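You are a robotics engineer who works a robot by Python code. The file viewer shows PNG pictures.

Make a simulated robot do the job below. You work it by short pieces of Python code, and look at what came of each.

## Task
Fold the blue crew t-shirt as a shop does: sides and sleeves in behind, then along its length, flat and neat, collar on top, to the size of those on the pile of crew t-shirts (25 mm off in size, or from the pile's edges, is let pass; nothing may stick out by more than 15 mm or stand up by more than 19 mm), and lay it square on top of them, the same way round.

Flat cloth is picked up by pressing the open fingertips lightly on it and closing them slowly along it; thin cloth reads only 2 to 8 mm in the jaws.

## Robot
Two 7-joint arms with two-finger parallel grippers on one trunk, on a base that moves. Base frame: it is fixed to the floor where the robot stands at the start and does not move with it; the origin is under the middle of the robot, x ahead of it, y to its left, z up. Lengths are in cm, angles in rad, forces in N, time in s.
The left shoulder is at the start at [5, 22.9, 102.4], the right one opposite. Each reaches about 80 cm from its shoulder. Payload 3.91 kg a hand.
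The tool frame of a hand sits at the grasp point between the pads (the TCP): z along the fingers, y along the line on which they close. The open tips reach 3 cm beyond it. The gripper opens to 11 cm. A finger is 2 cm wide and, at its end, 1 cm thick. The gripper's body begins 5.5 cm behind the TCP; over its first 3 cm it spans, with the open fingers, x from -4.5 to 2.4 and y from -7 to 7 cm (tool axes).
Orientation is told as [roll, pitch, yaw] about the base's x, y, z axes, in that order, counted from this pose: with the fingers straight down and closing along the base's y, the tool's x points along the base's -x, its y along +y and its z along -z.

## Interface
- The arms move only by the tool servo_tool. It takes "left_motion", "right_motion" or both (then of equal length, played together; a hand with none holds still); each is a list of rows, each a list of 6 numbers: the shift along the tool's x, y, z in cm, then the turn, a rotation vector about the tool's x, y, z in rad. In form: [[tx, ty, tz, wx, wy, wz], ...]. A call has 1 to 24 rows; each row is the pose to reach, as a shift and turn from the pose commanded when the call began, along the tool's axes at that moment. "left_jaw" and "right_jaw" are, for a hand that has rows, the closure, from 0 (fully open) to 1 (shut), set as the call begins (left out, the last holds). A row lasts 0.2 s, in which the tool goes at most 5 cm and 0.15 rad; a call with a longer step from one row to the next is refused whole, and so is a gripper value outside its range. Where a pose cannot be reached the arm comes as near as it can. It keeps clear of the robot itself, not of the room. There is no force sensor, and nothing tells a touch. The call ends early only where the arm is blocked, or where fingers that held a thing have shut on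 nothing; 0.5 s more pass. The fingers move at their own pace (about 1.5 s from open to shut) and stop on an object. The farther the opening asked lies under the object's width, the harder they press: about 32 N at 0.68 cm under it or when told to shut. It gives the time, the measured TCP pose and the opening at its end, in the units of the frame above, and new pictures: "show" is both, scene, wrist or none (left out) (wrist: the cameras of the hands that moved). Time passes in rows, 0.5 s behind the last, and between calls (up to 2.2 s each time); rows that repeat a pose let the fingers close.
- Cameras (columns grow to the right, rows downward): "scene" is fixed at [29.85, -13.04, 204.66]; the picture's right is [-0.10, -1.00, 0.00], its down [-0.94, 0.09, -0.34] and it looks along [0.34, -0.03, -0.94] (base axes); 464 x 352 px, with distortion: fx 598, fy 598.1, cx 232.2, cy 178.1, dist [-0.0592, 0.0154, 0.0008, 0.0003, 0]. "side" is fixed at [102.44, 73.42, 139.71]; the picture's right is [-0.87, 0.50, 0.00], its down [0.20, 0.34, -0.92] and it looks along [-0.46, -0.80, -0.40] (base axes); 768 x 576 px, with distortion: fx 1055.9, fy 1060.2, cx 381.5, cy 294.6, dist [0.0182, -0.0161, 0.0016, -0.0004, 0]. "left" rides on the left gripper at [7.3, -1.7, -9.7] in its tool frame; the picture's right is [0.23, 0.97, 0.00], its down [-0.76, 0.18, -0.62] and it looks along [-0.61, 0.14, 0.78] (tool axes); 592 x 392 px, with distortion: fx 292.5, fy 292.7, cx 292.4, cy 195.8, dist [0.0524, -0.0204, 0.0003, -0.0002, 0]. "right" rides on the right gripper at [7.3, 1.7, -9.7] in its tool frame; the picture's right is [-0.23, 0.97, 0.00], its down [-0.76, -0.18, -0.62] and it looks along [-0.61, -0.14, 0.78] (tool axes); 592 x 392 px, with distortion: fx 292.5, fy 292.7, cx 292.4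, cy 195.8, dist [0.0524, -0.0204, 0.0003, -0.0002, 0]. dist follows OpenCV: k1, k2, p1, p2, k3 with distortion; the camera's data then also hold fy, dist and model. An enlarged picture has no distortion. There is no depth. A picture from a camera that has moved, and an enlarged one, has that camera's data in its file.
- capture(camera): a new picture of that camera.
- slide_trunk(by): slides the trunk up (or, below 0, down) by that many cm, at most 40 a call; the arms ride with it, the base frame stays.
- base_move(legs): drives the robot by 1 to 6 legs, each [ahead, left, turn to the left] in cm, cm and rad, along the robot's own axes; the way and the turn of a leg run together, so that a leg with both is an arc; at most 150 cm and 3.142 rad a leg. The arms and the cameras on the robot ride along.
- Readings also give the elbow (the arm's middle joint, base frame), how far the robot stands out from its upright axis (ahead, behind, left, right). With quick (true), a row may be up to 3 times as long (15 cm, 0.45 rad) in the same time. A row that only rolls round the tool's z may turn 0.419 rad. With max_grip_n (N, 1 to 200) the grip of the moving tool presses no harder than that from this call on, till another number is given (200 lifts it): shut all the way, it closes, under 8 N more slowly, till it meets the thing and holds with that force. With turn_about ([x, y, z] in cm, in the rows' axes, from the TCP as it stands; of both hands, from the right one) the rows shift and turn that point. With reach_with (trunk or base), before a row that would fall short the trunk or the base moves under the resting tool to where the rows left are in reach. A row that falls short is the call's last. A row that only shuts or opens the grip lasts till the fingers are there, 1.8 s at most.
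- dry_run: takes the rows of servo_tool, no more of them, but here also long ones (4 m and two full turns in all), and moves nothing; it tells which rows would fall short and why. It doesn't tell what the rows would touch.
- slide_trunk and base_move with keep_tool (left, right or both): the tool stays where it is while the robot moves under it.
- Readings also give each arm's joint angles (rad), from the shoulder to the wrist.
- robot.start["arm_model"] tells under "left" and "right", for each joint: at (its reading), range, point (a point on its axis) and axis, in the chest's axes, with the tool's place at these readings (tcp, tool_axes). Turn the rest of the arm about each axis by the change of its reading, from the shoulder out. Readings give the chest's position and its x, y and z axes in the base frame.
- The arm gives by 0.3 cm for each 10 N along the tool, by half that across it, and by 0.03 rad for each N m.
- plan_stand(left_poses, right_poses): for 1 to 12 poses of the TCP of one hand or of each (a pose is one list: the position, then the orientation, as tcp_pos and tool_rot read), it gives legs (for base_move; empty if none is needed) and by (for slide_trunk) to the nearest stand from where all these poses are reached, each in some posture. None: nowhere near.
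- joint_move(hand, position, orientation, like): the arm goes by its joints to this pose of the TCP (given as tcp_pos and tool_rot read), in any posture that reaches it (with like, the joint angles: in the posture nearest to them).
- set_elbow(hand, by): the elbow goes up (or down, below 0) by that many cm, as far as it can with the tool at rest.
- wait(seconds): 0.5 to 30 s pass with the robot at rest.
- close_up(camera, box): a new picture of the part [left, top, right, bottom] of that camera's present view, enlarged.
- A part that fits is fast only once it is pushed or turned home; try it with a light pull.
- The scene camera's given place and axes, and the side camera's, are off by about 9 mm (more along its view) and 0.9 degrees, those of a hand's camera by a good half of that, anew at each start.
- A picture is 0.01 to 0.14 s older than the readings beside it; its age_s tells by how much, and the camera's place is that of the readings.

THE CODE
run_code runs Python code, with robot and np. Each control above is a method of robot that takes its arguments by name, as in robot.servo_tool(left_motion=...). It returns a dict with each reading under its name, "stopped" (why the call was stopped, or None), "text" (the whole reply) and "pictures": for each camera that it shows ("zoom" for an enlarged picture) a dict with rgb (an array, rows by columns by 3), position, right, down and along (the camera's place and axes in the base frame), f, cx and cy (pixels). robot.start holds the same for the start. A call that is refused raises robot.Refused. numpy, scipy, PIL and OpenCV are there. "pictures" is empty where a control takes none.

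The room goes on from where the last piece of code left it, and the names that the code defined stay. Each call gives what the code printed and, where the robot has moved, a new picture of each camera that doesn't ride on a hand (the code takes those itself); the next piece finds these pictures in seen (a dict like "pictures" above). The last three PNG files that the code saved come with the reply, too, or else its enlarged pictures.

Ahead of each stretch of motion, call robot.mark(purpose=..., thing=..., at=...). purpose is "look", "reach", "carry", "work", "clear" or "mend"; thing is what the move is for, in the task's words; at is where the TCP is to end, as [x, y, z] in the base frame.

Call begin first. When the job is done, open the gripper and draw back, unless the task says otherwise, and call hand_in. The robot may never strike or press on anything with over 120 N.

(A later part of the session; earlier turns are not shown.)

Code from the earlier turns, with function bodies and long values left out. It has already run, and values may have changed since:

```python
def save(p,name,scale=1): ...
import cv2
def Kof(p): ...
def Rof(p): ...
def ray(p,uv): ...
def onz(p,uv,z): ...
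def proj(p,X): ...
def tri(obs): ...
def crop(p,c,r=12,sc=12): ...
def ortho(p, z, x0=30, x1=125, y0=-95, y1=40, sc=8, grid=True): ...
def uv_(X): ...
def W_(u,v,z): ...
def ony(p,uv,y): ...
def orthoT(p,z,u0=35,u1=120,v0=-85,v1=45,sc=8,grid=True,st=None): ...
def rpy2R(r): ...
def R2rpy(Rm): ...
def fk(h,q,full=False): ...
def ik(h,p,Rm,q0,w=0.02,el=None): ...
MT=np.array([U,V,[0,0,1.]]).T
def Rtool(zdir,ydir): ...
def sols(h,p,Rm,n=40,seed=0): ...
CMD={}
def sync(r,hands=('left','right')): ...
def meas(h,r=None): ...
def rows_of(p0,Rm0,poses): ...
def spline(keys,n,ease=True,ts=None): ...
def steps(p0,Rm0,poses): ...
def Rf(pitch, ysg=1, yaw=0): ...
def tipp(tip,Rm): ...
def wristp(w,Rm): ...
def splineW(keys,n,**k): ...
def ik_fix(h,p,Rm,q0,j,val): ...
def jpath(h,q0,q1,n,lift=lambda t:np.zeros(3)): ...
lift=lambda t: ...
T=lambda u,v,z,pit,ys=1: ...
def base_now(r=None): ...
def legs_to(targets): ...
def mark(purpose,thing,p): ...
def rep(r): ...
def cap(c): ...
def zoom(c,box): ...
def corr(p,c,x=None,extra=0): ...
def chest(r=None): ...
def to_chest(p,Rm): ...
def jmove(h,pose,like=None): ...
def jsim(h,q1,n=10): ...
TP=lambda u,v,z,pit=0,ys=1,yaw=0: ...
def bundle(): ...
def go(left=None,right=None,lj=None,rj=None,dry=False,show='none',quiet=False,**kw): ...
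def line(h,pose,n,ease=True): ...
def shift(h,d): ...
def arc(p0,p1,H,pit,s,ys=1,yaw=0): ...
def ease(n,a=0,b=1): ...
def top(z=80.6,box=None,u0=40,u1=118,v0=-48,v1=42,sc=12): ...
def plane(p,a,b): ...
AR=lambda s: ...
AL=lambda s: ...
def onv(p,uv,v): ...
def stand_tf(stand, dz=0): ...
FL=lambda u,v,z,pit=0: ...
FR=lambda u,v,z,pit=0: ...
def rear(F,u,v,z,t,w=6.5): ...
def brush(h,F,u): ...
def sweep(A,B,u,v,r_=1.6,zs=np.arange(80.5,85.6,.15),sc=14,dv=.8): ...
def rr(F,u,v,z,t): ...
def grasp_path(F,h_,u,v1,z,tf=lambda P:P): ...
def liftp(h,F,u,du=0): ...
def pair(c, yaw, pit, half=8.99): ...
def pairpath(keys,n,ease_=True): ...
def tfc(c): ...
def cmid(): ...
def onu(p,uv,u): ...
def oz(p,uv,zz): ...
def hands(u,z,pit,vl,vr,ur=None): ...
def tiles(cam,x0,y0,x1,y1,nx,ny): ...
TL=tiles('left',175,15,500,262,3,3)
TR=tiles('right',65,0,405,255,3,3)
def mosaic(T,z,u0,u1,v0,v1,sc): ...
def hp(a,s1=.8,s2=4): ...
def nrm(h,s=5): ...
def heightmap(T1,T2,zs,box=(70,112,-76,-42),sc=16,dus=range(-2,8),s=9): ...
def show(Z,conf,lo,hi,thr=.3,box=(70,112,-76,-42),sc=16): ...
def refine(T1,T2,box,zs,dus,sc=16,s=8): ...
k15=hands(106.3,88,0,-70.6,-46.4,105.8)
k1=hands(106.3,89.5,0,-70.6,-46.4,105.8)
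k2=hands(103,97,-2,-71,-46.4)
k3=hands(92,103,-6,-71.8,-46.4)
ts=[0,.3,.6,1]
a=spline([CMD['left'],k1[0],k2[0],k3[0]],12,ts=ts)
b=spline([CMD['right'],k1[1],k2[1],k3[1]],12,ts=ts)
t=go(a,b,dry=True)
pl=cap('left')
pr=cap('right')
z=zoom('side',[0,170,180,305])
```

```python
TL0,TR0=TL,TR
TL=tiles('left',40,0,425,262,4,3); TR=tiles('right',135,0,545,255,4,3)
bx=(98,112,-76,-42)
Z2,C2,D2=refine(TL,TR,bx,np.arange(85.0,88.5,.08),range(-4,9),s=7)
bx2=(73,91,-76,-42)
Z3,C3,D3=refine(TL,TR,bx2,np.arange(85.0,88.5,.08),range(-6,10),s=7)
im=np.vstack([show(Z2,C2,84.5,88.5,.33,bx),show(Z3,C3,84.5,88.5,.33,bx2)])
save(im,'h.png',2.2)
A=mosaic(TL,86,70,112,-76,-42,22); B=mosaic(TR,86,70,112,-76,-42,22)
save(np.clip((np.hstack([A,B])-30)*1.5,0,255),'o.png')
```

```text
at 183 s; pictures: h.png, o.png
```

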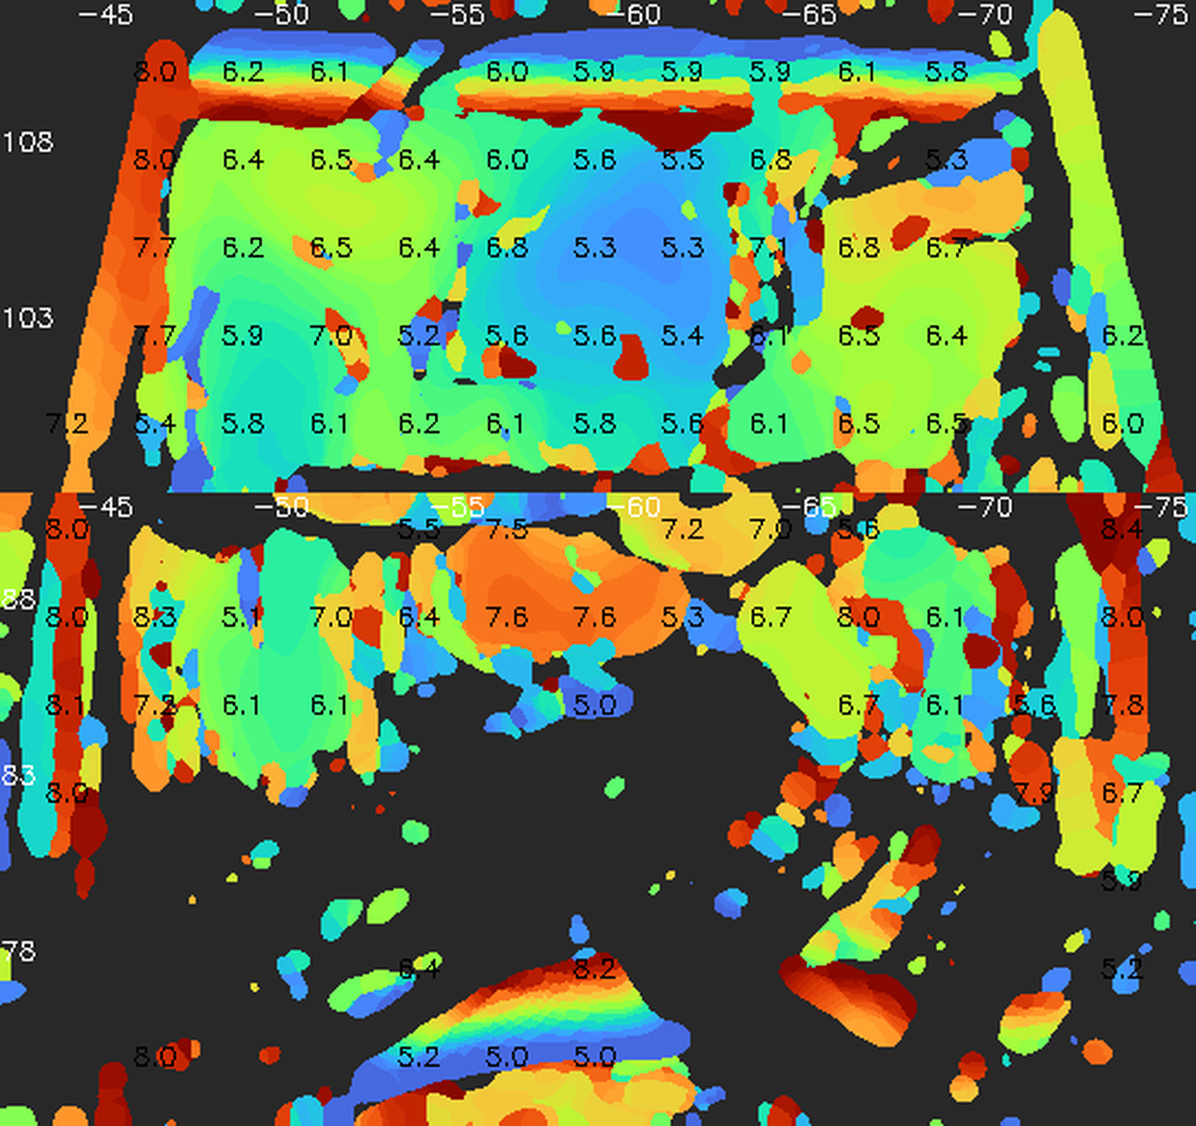

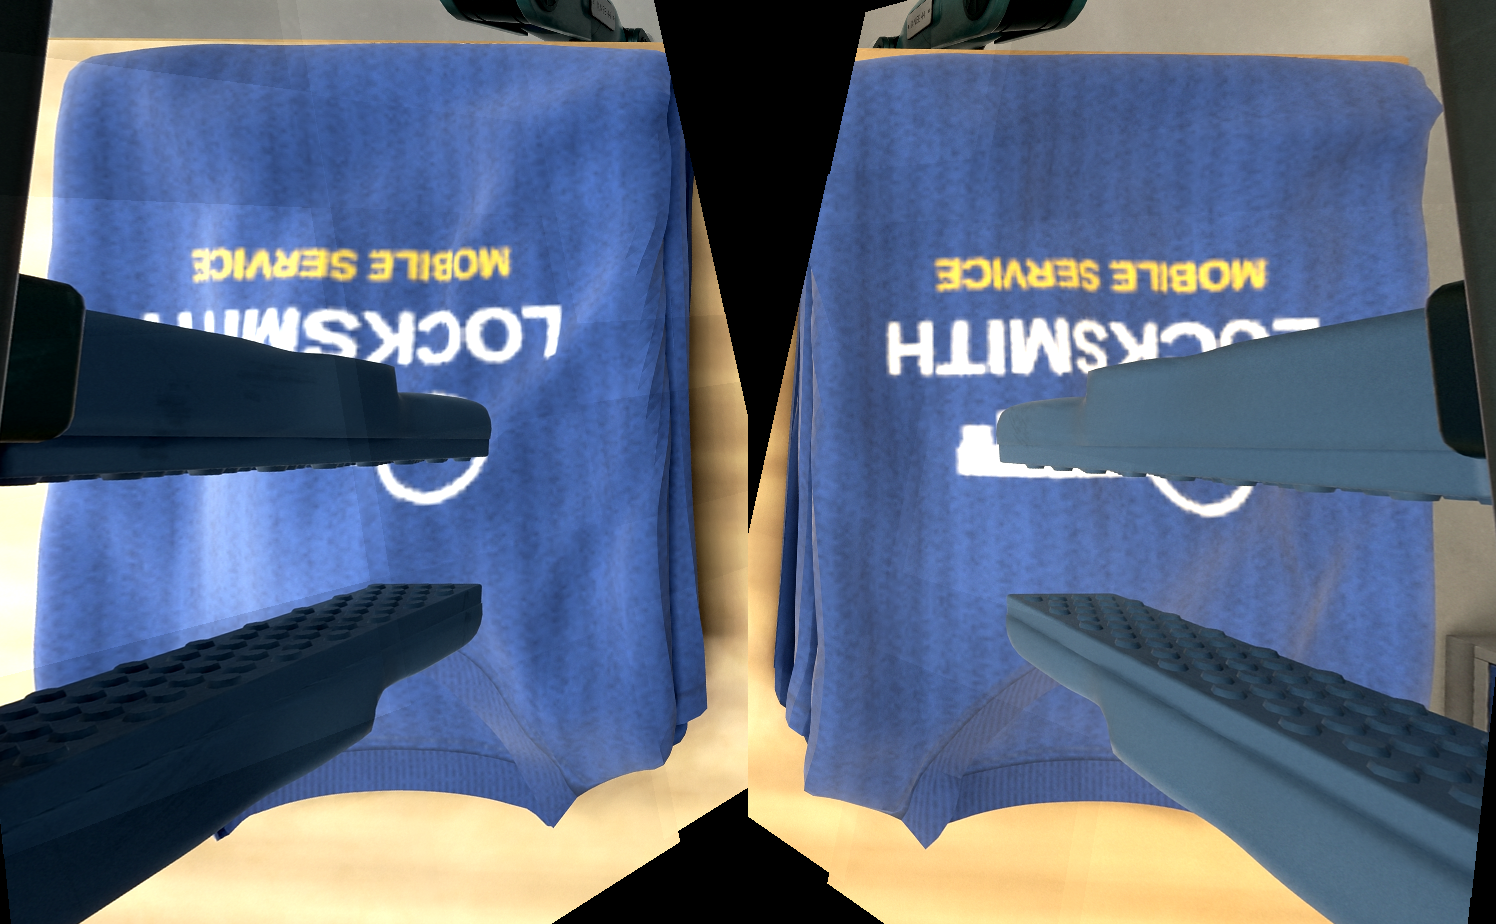

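```python
def refine2(T1,T2,box,zs,dvs,sc=16,s=7):
    best=None
    for zz in zs:
        a=nrm(hp(mosaic(T1,zz,*box,sc))); b=nrm(hp(mosaic(T2,zz,*box,sc)))
        c=np.max([cv2.GaussianBlur(a*np.roll(b,-d,1),(0,0),s) for d in dvs],0)
        if best is None: best=c; Z=np.full(c.shape,zz)
        else: m=c>best; best[m]=c[m]; Z[m]=zz
    return Z,best
bx=(73,104,-76,-42)
Za,Ca=refine2(TL,TL0,bx,np.arange(84.2,88.8,.12),range(-5,6))
Zb,Cb=refine2(TR,TR0,bx,np.arange(84.2,88.8,.12),range(-5,6))
save(np.hstack([show(Za,Ca,84.5,88.5,.4,bx),show(Zb,Cb,84.5,88.5,.4,bx)]),'h.png',1.6)
```

```text
at 183 s; pictures: h.png
```

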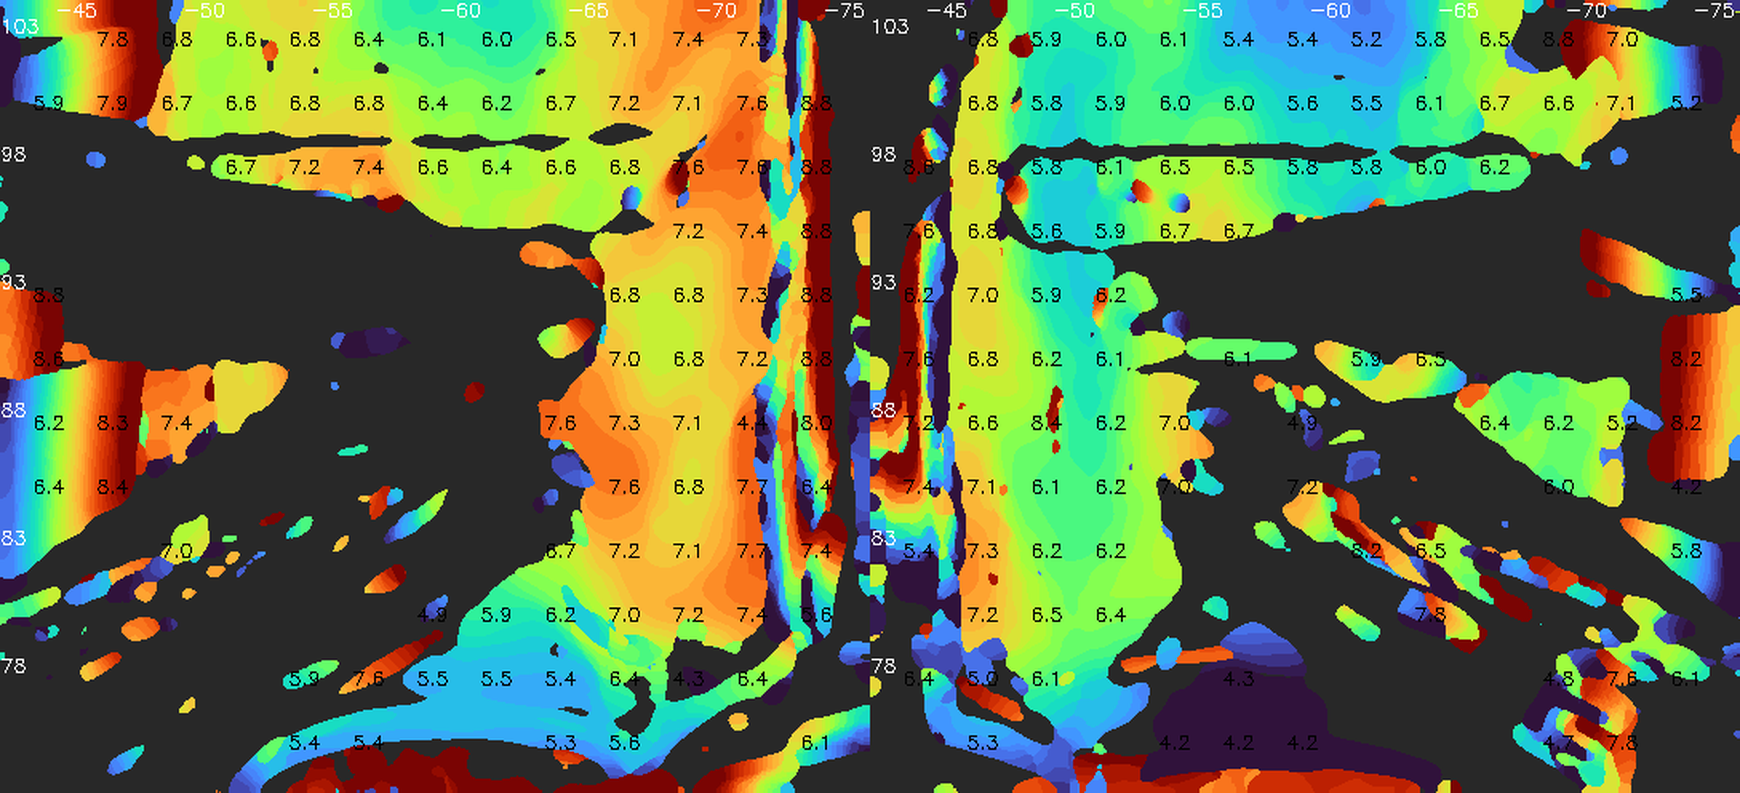

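```python
mark('reach','blue crew t-shirt',[92,-59,96])
r=robot.slide_trunk(by=-10); sync(r); rep(r)
k1=hands(84,90.5,0,-70.8,-46.4,83.5); k15=hands(83.5,88,0,-70.8,-46.4,83); k2=hands(83.5,85.0,0,-70.8,-46.4,83)
ts=[0,.42,.6,1]
a=spline([CMD['left'],k1[0],k15[0],k2[0]],11,ts=ts); b=spline([CMD['right'],k1[1],k15[1],k2[1]],11,ts=ts)
t=go(a,b,dry=True)
```

```text
t 184.3 stopped None base [144.52 -59.83   3.14] chest z 116.52
  left tips [ 92.1  -71.91  93.08] z [-0.1  -0.   -0.99] y [-0.99 -0.    0.1 ] w 2.21 elbow [111.84 -95.89 110.5 ] q [ 1.33  0.5  -1.28  1.55  1.27 -1.68 -0.58]
  right tips [ 92.04 -46.46  93.11] z [-0.1  -0.   -0.99] y [ 0.99  0.   -0.1 ] w 2.21 elbow [112.36 -22.92 110.21] q [ 1.32  0.53 -1.26  1.56  1.26 -1.69 -0.6 ]
every row is in reach {'left': array([2.22, 0.02]), 'right': array([2.32, 0.02])}
at 184 s; pictures: scene, side
```

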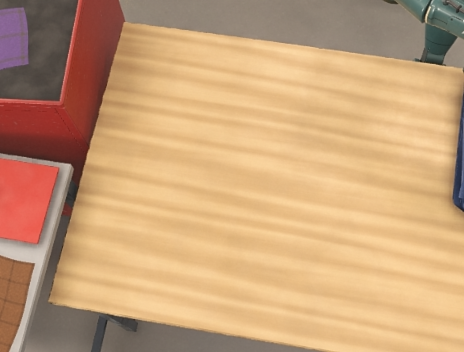

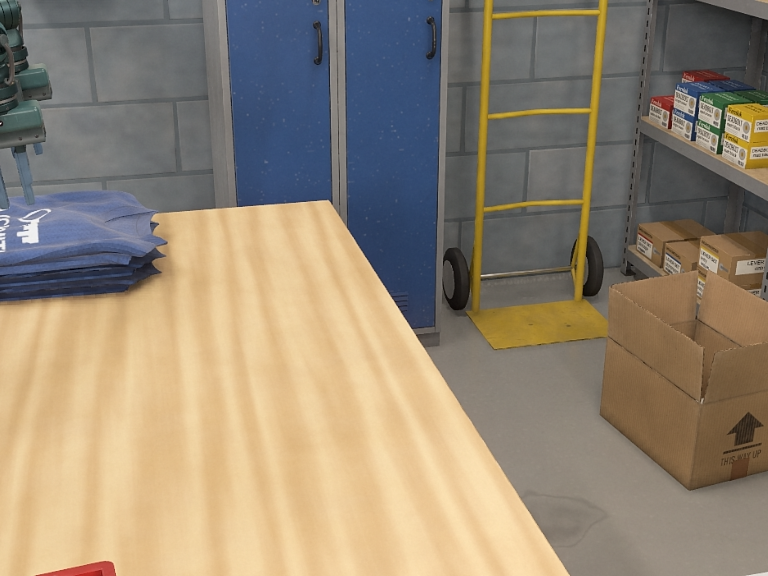

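```python
mark('work','blue crew t-shirt',[83.3,-59,88])
r=go(a,b,lj=4,rj=4)
z=zoom('side',[0,170,180,305]); save(z,'z.png')
pl=cap('left'); pr=cap('right')
save(pl,'l.png',1.5); save(pr,'r.png',1.5)
```

```text
t 187.3 stopped None base [144.52 -59.83   3.14] chest z 116.52
  left tips [ 83.46 -70.67  85.03] z [-0.01  0.01 -1.  ] y [-1.    0.    0.01] w 4.0 elbow [109.49 -86.05 108.81] q [ 1.3   0.17 -1.31  0.79  1.23 -1.52 -0.98]
  right tips [ 83.04 -46.38  85.11] z [-0.  0. -1.] y [ 1. -0. -0.] w 4.0 elbow [109.66 -32.44 108.79] q [ 1.3   0.21 -1.29  0.79  1.22 -1.54 -1.02]
  err left [-0.02  0.11  0.03] [0.007, 0.007, -0.0]
  err right [0.05 0.01 0.11] [0.001, 0.004, -0.004]
at 187 s; pictures: scene, side, z.png, l.png, r.png
```

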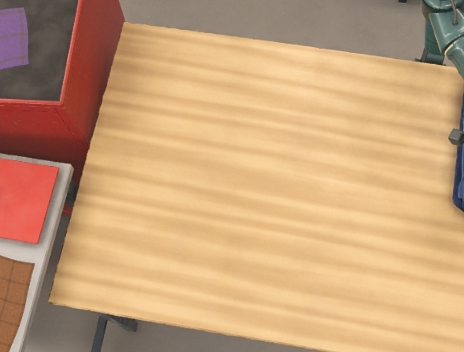

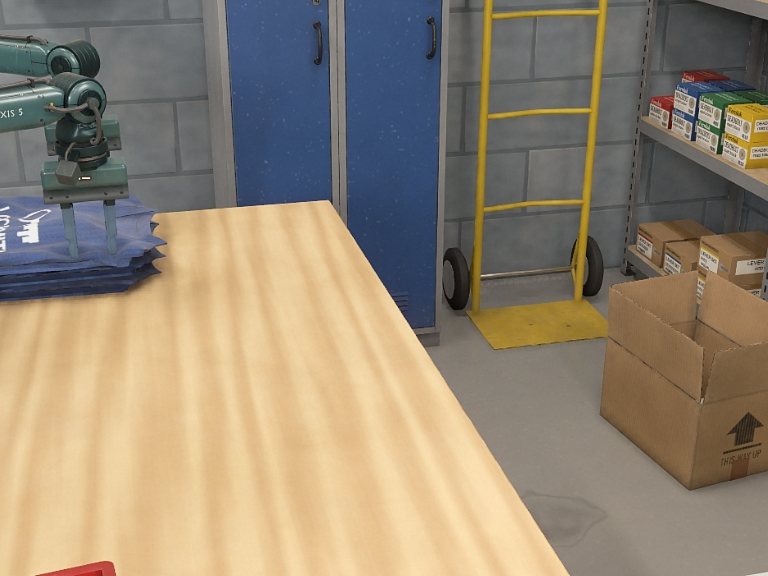

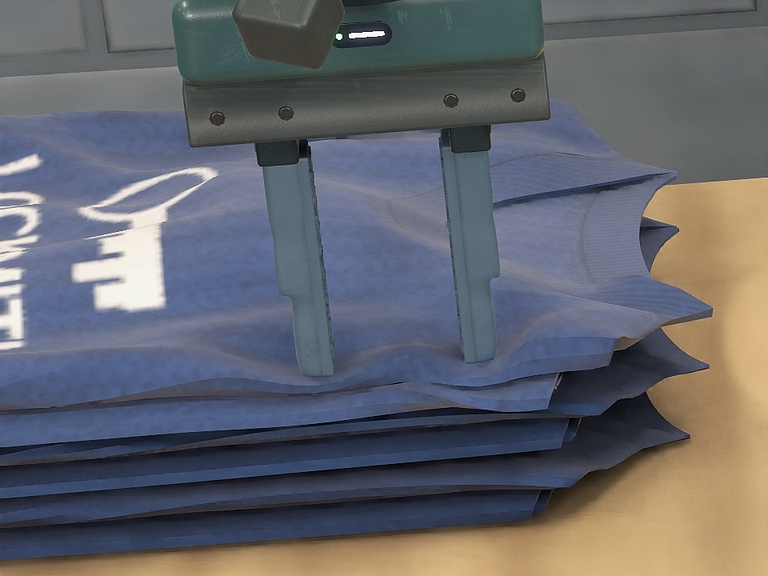

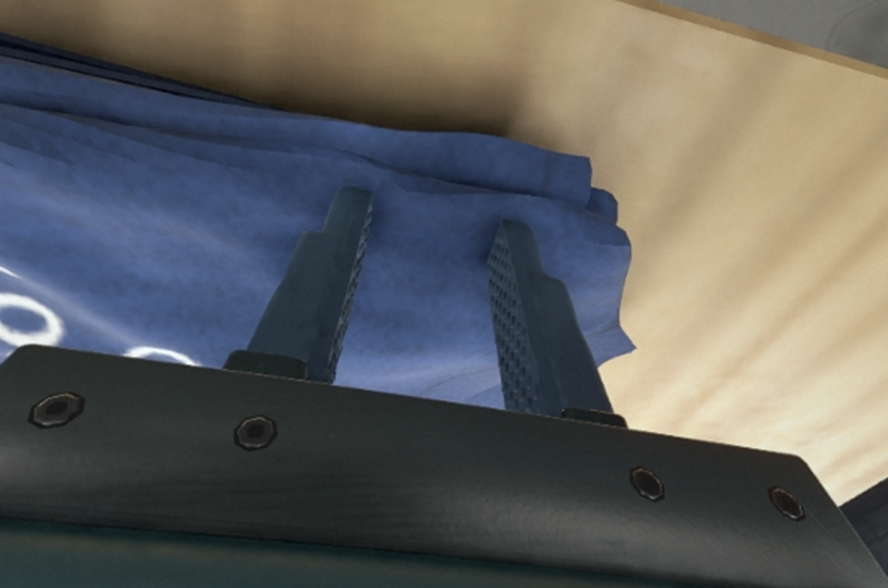

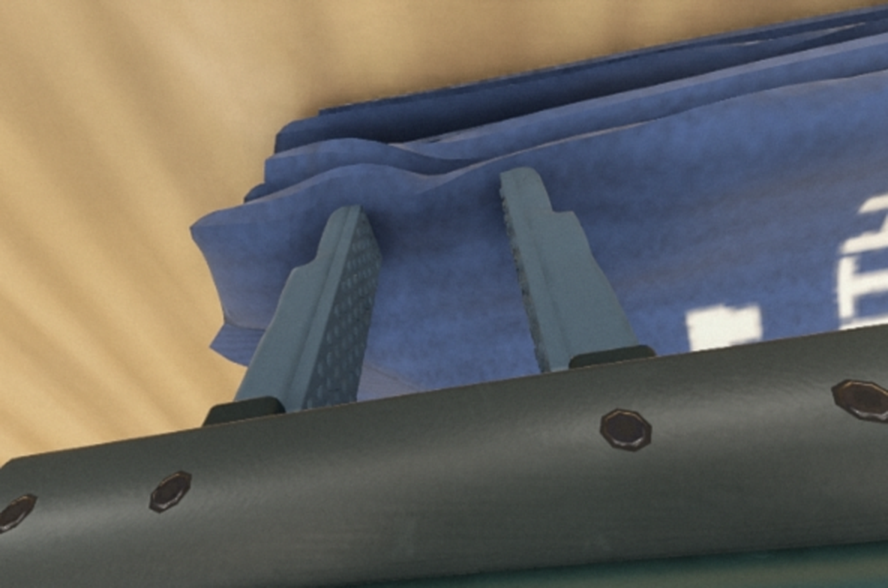

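```python
R_=lambda u,v,z,p=0:TP(u,v,z,p,1,0); L_=lambda u,v,z,p=0:TP(u,v,z,p,-1,0)
b=spline([CMD['right'],R_(83,-46.4,88.8),R_(85.5,-51.5,91.3),R_(88.7,-57.3,89),R_(88.8,-57.5,87),R_(88.8,-57.5,84.8)],17,ts=[0,.22,.43,.66,.8,1])
a=spline([CMD['left'],L_(83.5,-70.8,88.8),L_(87,-73,96,-2),L_(97,-75,104,-8)],17,ts=[0,.22,.5,1])
t=go(a,b,dry=True); assert 'every row' in t
mark('work','blue crew t-shirt',[88.8,-57.5,87.8])
r=go(a,b)
z=zoom('side',[0,170,180,305]); save(z,'z.png')
pl=cap('left'); pr=cap('right')
save(pl,'l.png',1.5); save(pr,'r.png',1.5)
```

```text
every row is in reach {'left': array([2.31, 0.01]), 'right': array([2.66, 0.  ])}
t 191.2 stopped None base [144.52 -59.83   3.14] chest z 116.49
  left tips [ 97.06 -74.97 103.91] z [-0.14  0.   -0.99] y [-0.99 -0.    0.14] w 4.0 elbow [ 113.8  -100.42  117.3 ] q [ 1.58  0.67 -1.29  1.8   1.52 -1.78 -0.46]
  right tips [ 88.74 -57.5   84.96] z [-0.  0. -1.] y [ 1. -0. -0.] w 4.0 elbow [109.61 -35.78 107.7 ] q [ 1.27  0.1  -1.35  1.    1.22 -1.56 -0.7 ]
  err left [ 0.07  0.03 -0.09] [0.002, 0.002, 0.002]
  err right [-0.05 -0.    0.16] [0.0, 0.005, -0.004]
at 191 s; pictures: scene, side, z.png, l.png, r.png
```

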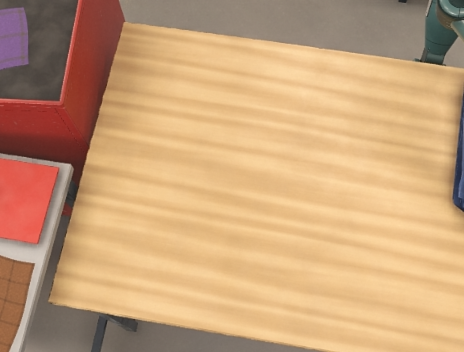

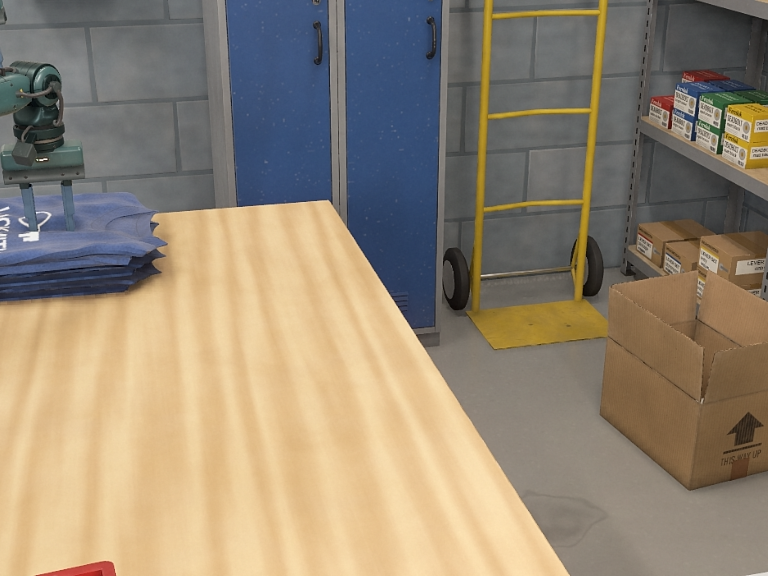

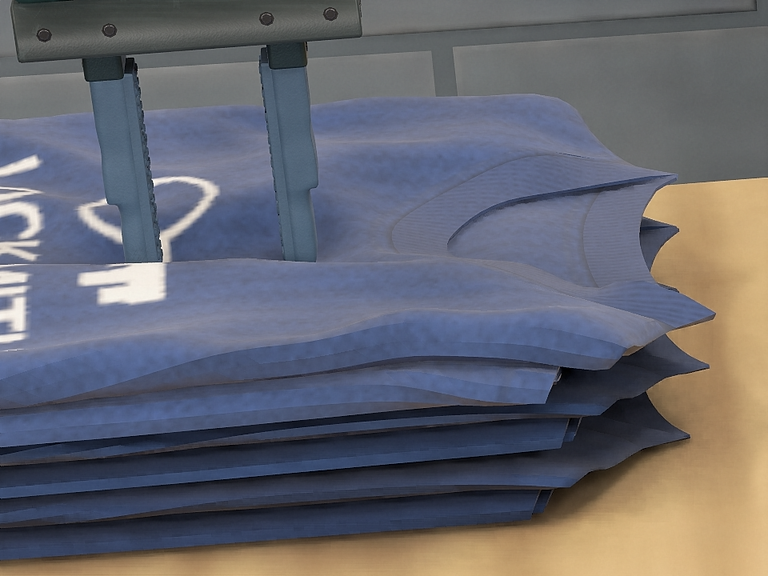

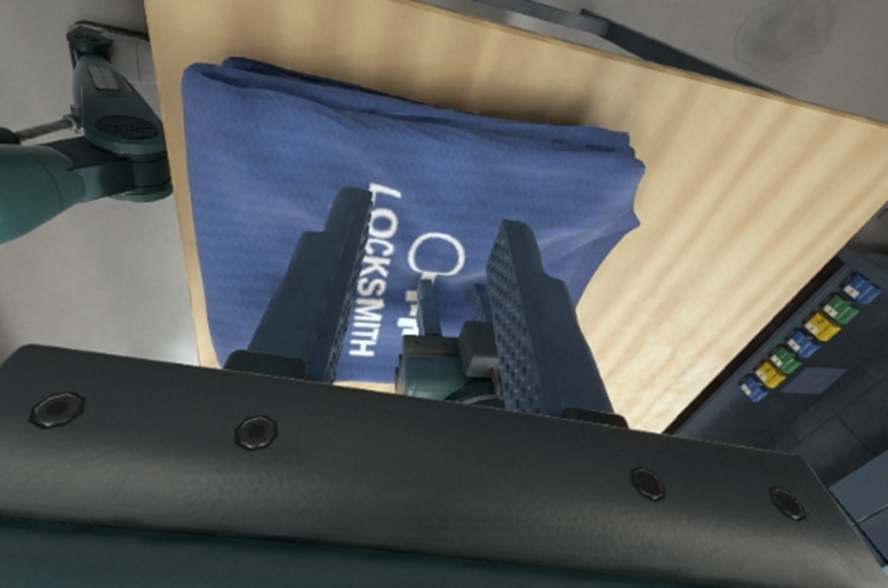

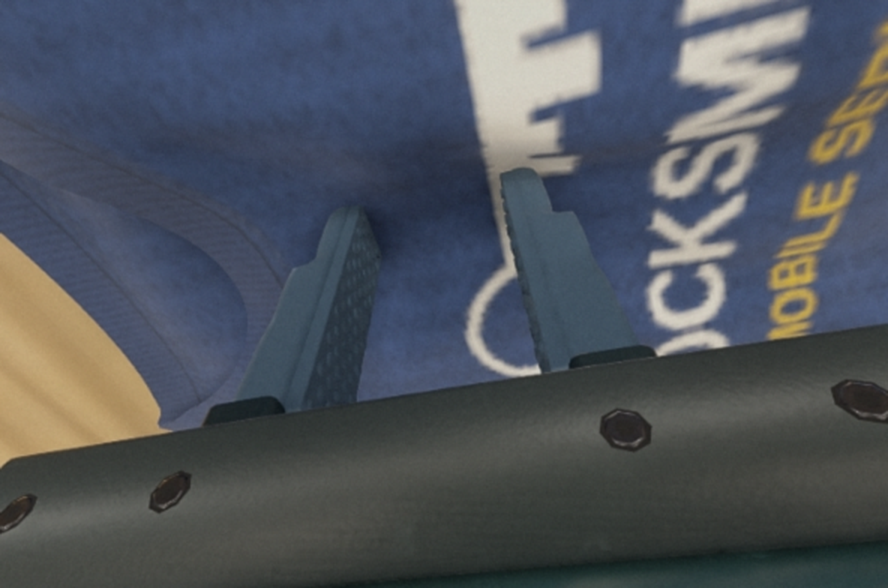

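```python
b=spline([CMD['right'],R_(88.8,-57.5,89.5),R_(91,-53,97,-2),R_(97,-43.5,104,-8)],12,ts=[0,.3,.6,1])
t=go(None,b,dry=True); assert 'every row' in t
mark('clear','blue crew t-shirt',[97.4,-43.5,107])
r=go(None,b)
z=zoom('side',[0,170,180,305]); save(z,'z.png')
TL1,TR1=TL,TR
TL=tiles('left',110,25,440,262,3,3); TR=tiles('right',130,0,480,255,3,3)
A=mosaic(TL,86,70,112,-76,-42,22); B=mosaic(TR,86,70,112,-76,-42,22)
save(np.clip((np.hstack([A,B])-30)*1.5,0,255),'o.png')
bx=(73,112,-76,-42)
Z4,C4,D4=refine(TL,TR,bx,np.arange(85.0,88.5,.08),range(-3,12),s=7)
save(show(Z4,C4,84.5,88.5,.33,bx),'h.png',1.8)
```

```text
every row is in reach {'right': array([3.35, 0.03])}
t 194.1 stopped None base [144.52 -59.83   3.14] chest z 116.14
  left tips [ 97.01 -74.99 103.93] z [-0.14  0.   -0.99] y [-0.99 -0.    0.14] w 4.0 elbow [ 113.8  -100.44  117.2 ] q [ 1.59  0.67 -1.29  1.8   1.52 -1.79 -0.46]
  right tips [ 97.06 -43.57 103.92] z [-0.14 -0.   -0.99] y [ 0.99 -0.01 -0.14] w 4.0 elbow [114.52 -18.29 118.01] q [ 1.62  0.71 -1.33  1.81  1.55 -1.76 -0.47]
  err right [ 0.07 -0.07 -0.08] [-0.002, 0.001, -0.006]
at 194 s; pictures: scene, side, z.png, o.png, h.png
```

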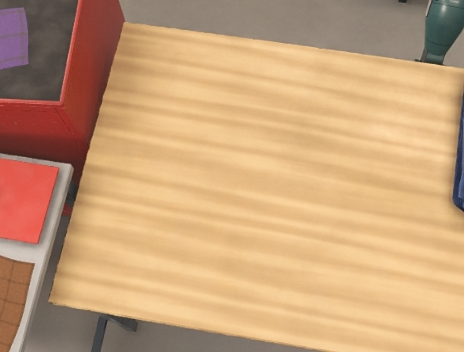

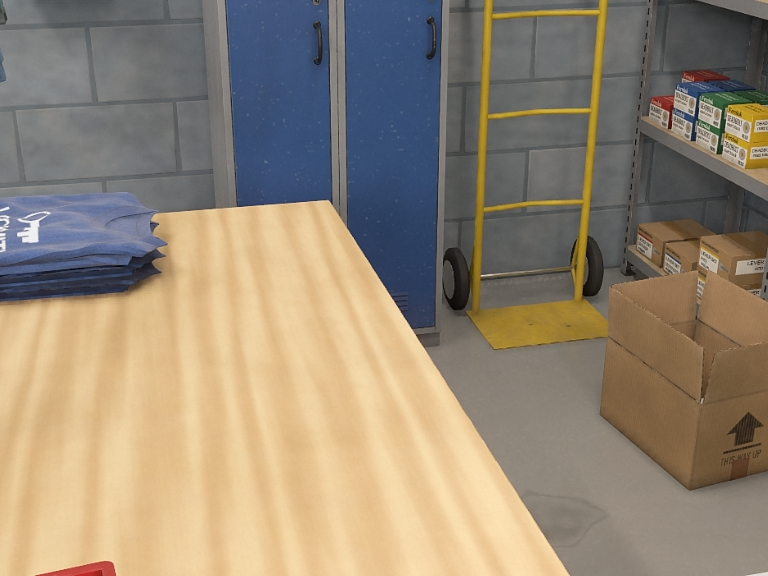

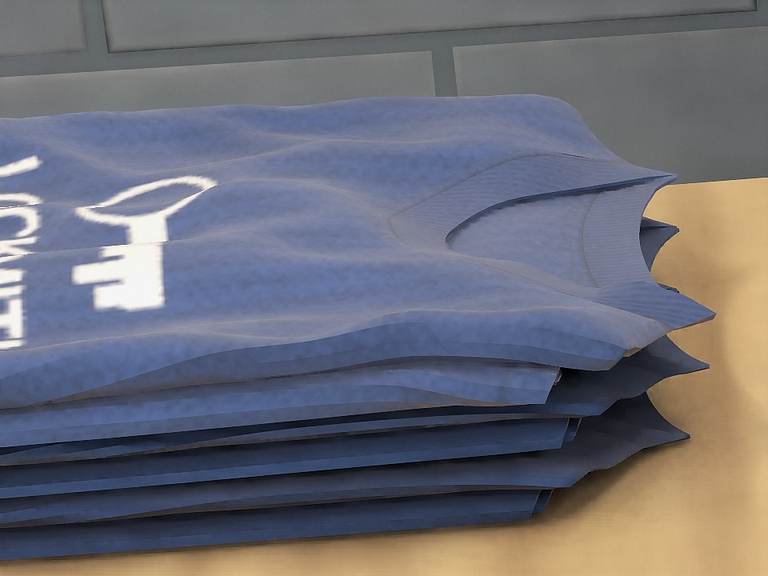

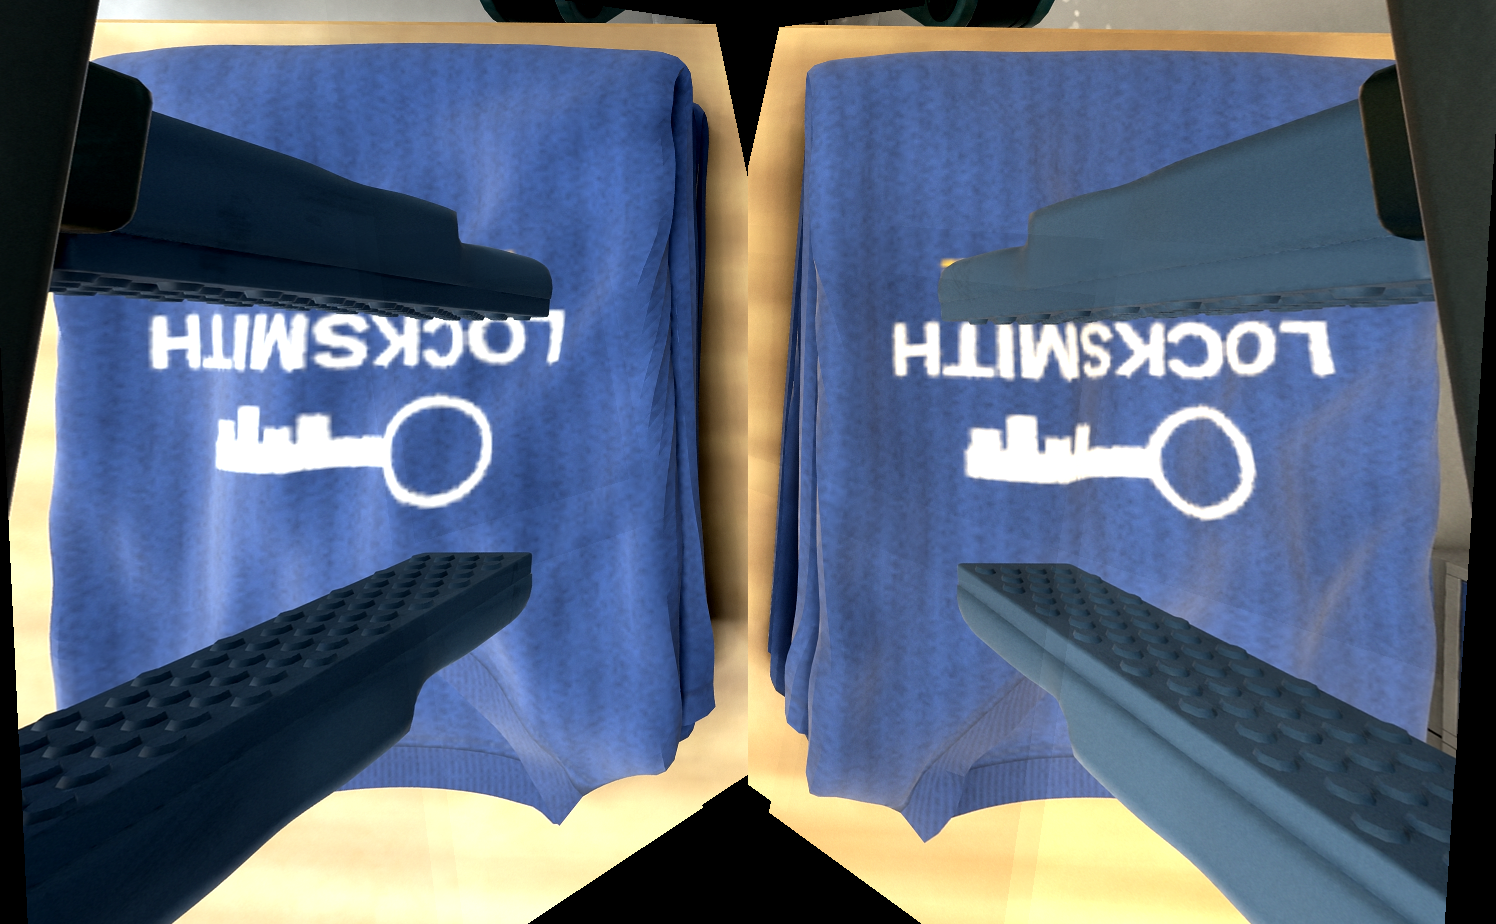

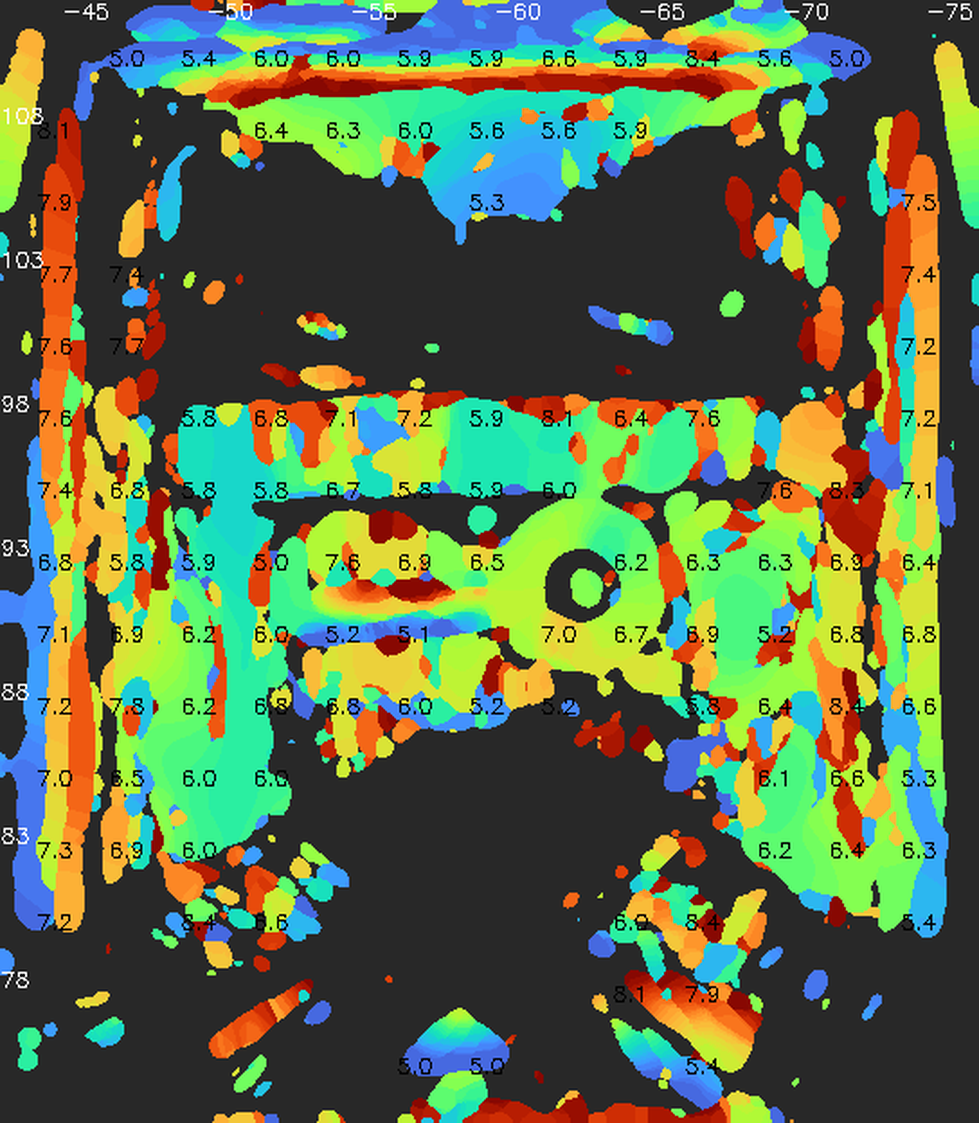

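```python
zl=zoom('left',[350,60,450,130]); save(zl,'zl.png',2)
zr=zoom('right',[130,55,230,125]); save(zr,'zr.png',2)
zl2=zoom('left',[110,25,290,100]); save(zl2,'zl2.png',2)
qzl=corr(zl,'left'); qzr=corr(zr,'right'); qzl2=corr(zl2,'left')
print(MT.T@qzl['position'],MT.T@qzr['position'])
```

```text
[100.36 -82.29 116.35] [100.34 -36.87 115.82]
at 194 s; pictures: zl.png, zr.png, zl2.png
```

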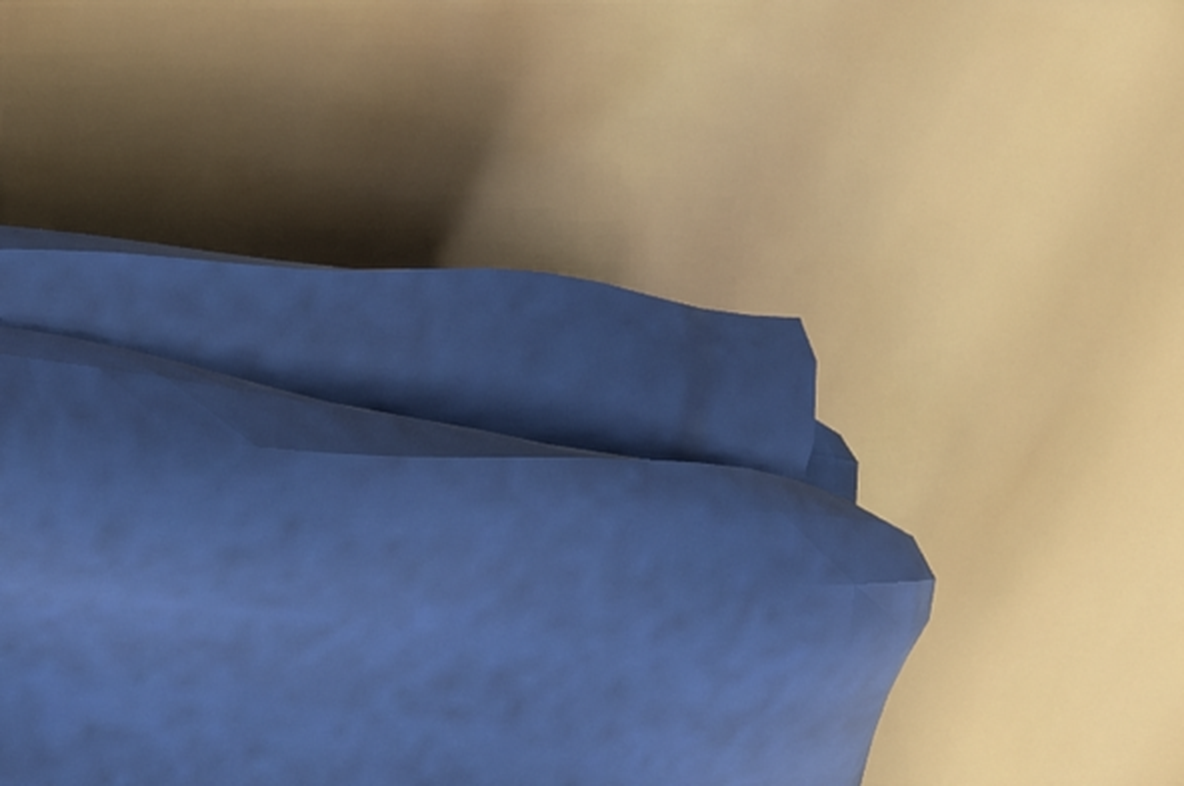

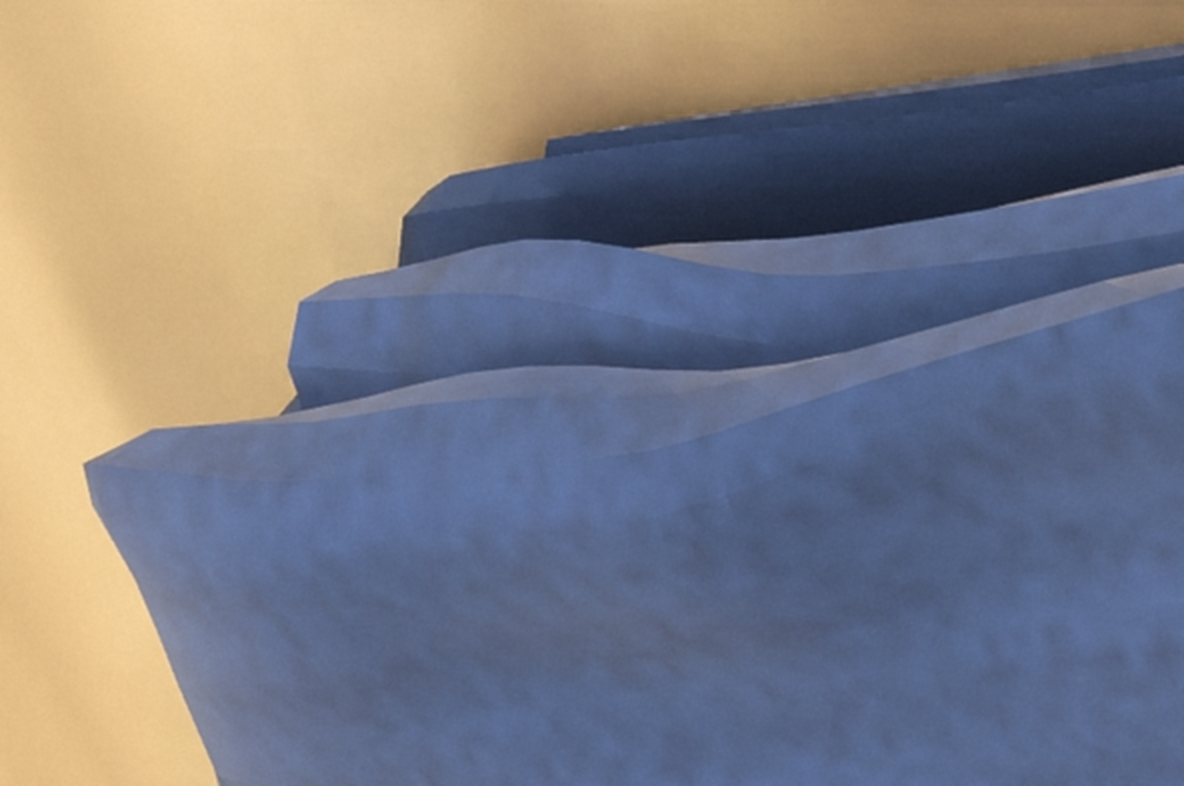

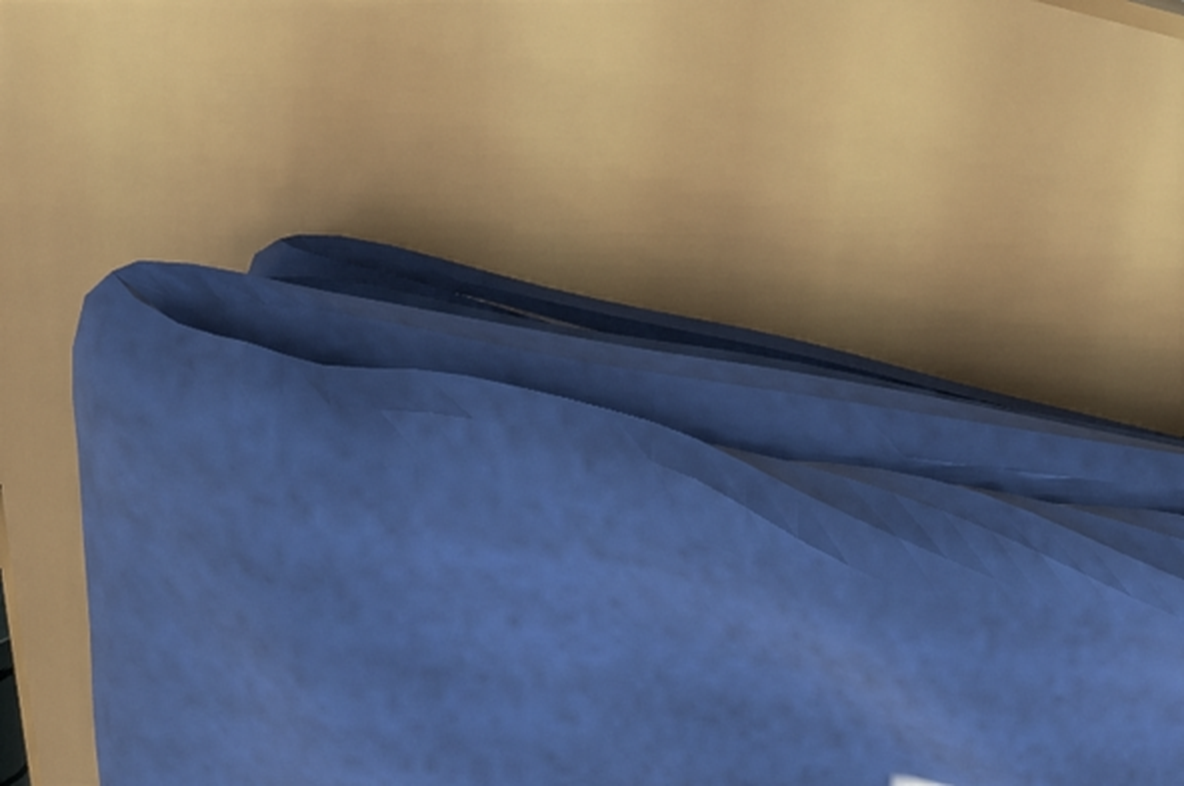

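```python
def pr_(q,items):
    for n,uv,zz in items: print(n,[np.round(oz(q,np.array(uv)/2,x),2).tolist() for x in zz])
pr_(qzl,[('hem corner',(800,318),(83.8,84.3,84.8)),('hem bulge',(520,270),(84,84.5)),('low edge u~90',(0,228),(84,84.5)),('pile shoulder',(820,420),(83,83.6)),('pile shoulder2',(857,462),(83,83.6)),
 ('my top edge',(720,463),(85.5,86)),('my top edge 0',(0,322),(85.5,86)),('my shoulder',(912,537),(85,85.5)),('my shoulder2',(935,578),(85,85.5))])
pr_(qzl2,[('p1 corner',(320,235),(80.3,81)),('mine corner',(145,262),(84.5,85.3)),('mine mid',(800,362),(84.2,84.7)),('p1 mid',(800,343),(80.3,81))])
pr_(qzr,[('p1 hem',(548,140),(80.3,)),('p1 shoulder',(450,177),(81.3,)),('my hem',(335,282),(84.2,84.7)),('my hem bulge',(550,240),(84.2,84.7)),('my top',(560,366),(85.3,86)),('my shoulder',(150,431),(85.3,)),('p2 shoulder',(297,398),(83.6,))])
```

```text
hem corner [[78.37, -73.95, 83.8], [78.7, -74.08, 84.3], [79.04, -74.21, 84.8]]
hem bulge [[81.8, -73.91, 84.0], [82.09, -74.04, 84.5]]
low edge u~90 [[87.4, -73.31, 84.0], [87.6, -73.45, 84.5]]
pile shoulder [[77.0, -72.74, 83.0], [77.42, -72.92, 83.6]]
pile shoulder2 [[76.31, -72.38, 83.0], [76.74, -72.56, 83.6]]
my top edge [[79.6, -72.85, 85.5], [79.94, -73.0, 86.0]]
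my top edge 0 [[87.69, -72.87, 85.5], [87.89, -73.02, 86.0]]
my shoulder [[76.68, -72.32, 85.0], [77.06, -72.47, 85.5]]
my shoulder2 [[76.16, -71.93, 85.0], [76.54, -72.1, 85.5]]
p1 corner [[107.54, -72.62, 80.3], [107.4, -72.81, 81.0]]
mine corner [[109.02, -72.93, 84.5], [108.8, -73.17, 85.3]]
mine mid [[100.01, -73.25, 84.2], [100.01, -73.39, 84.7]]
p1 mid [[99.99, -72.46, 80.3], [100.0, -72.65, 81.0]]
p1 hem [[78.98, -44.06, 80.3]]
p1 shoulder [[78.28, -43.99, 81.3]]
my hem [[78.37, -44.1, 84.2], [78.72, -43.98, 84.7]]
my hem bulge [[80.86, -44.16, 84.2], [81.17, -44.04, 84.7]]
my top [[81.02, -45.05, 85.3], [81.47, -44.86, 86.0]]
my shoulder [[76.31, -44.83, 85.3]]
p2 shoulder [[76.85, -45.26, 83.6]]
at 194 s; pictures: none, as the robot has not moved
```

```python
k1=hands(85,94,-3,-77,-41.2); k2=hands(81.3,87.5,0,-76.6,-41.5); k3=hands(81.3,83.2,0,-76.1,-42.0)
ts=[0,.45,.75,1]
a=spline([CMD['left'],k1[0],k2[0],k3[0]],13,ts=ts); b=spline([CMD['right'],k1[1],k2[1],k3[1]],13,ts=ts)
t=go(a,b,dry=True)
if 'every row' in t:
    mark('reach','blue crew t-shirt',[81.3,-59,86.2])
    r=go(a,b,lj=2.3,rj=2.3)
    pl=cap('left'); pr=cap('right')
    zl=zoom('left',[170,50,450,235]); zr=zoom('right',[140,50,420,235]); save(zl,'l.png',2); save(zr,'r.png',2)
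    z=zoom('side',[0,170,180,305]); save(z,'z.png')
```

```text
every row is in reach {'left': array([2.92, 0.02]), 'right': array([2.93, 0.02])}
t 197.3 stopped None base [144.52 -59.83   3.14] chest z 116.45
  left tips [ 81.23 -76.    83.17] z [-0.  0. -1.] y [-1.  0.  0.] w 2.26 elbow [109.29 -86.01 109.5 ] q [ 1.33  0.17 -1.41  0.58  1.34 -1.44 -1.16]
  right tips [ 81.26 -41.97  83.19] z [-0.    0.01 -1.  ] y [ 1. -0. -0.] w 2.29 elbow [109.37 -32.23 109.89] q [ 1.35  0.22 -1.46  0.62  1.39 -1.43 -1.16]
  err left [-0.07  0.1  -0.03] [0.0, 0.002, -0.004]
  err right [-0.03  0.01 -0.01] [0.005, 0.004, -0.002]
at 197 s; pictures: scene, side, l.png, r.png, z.png
```

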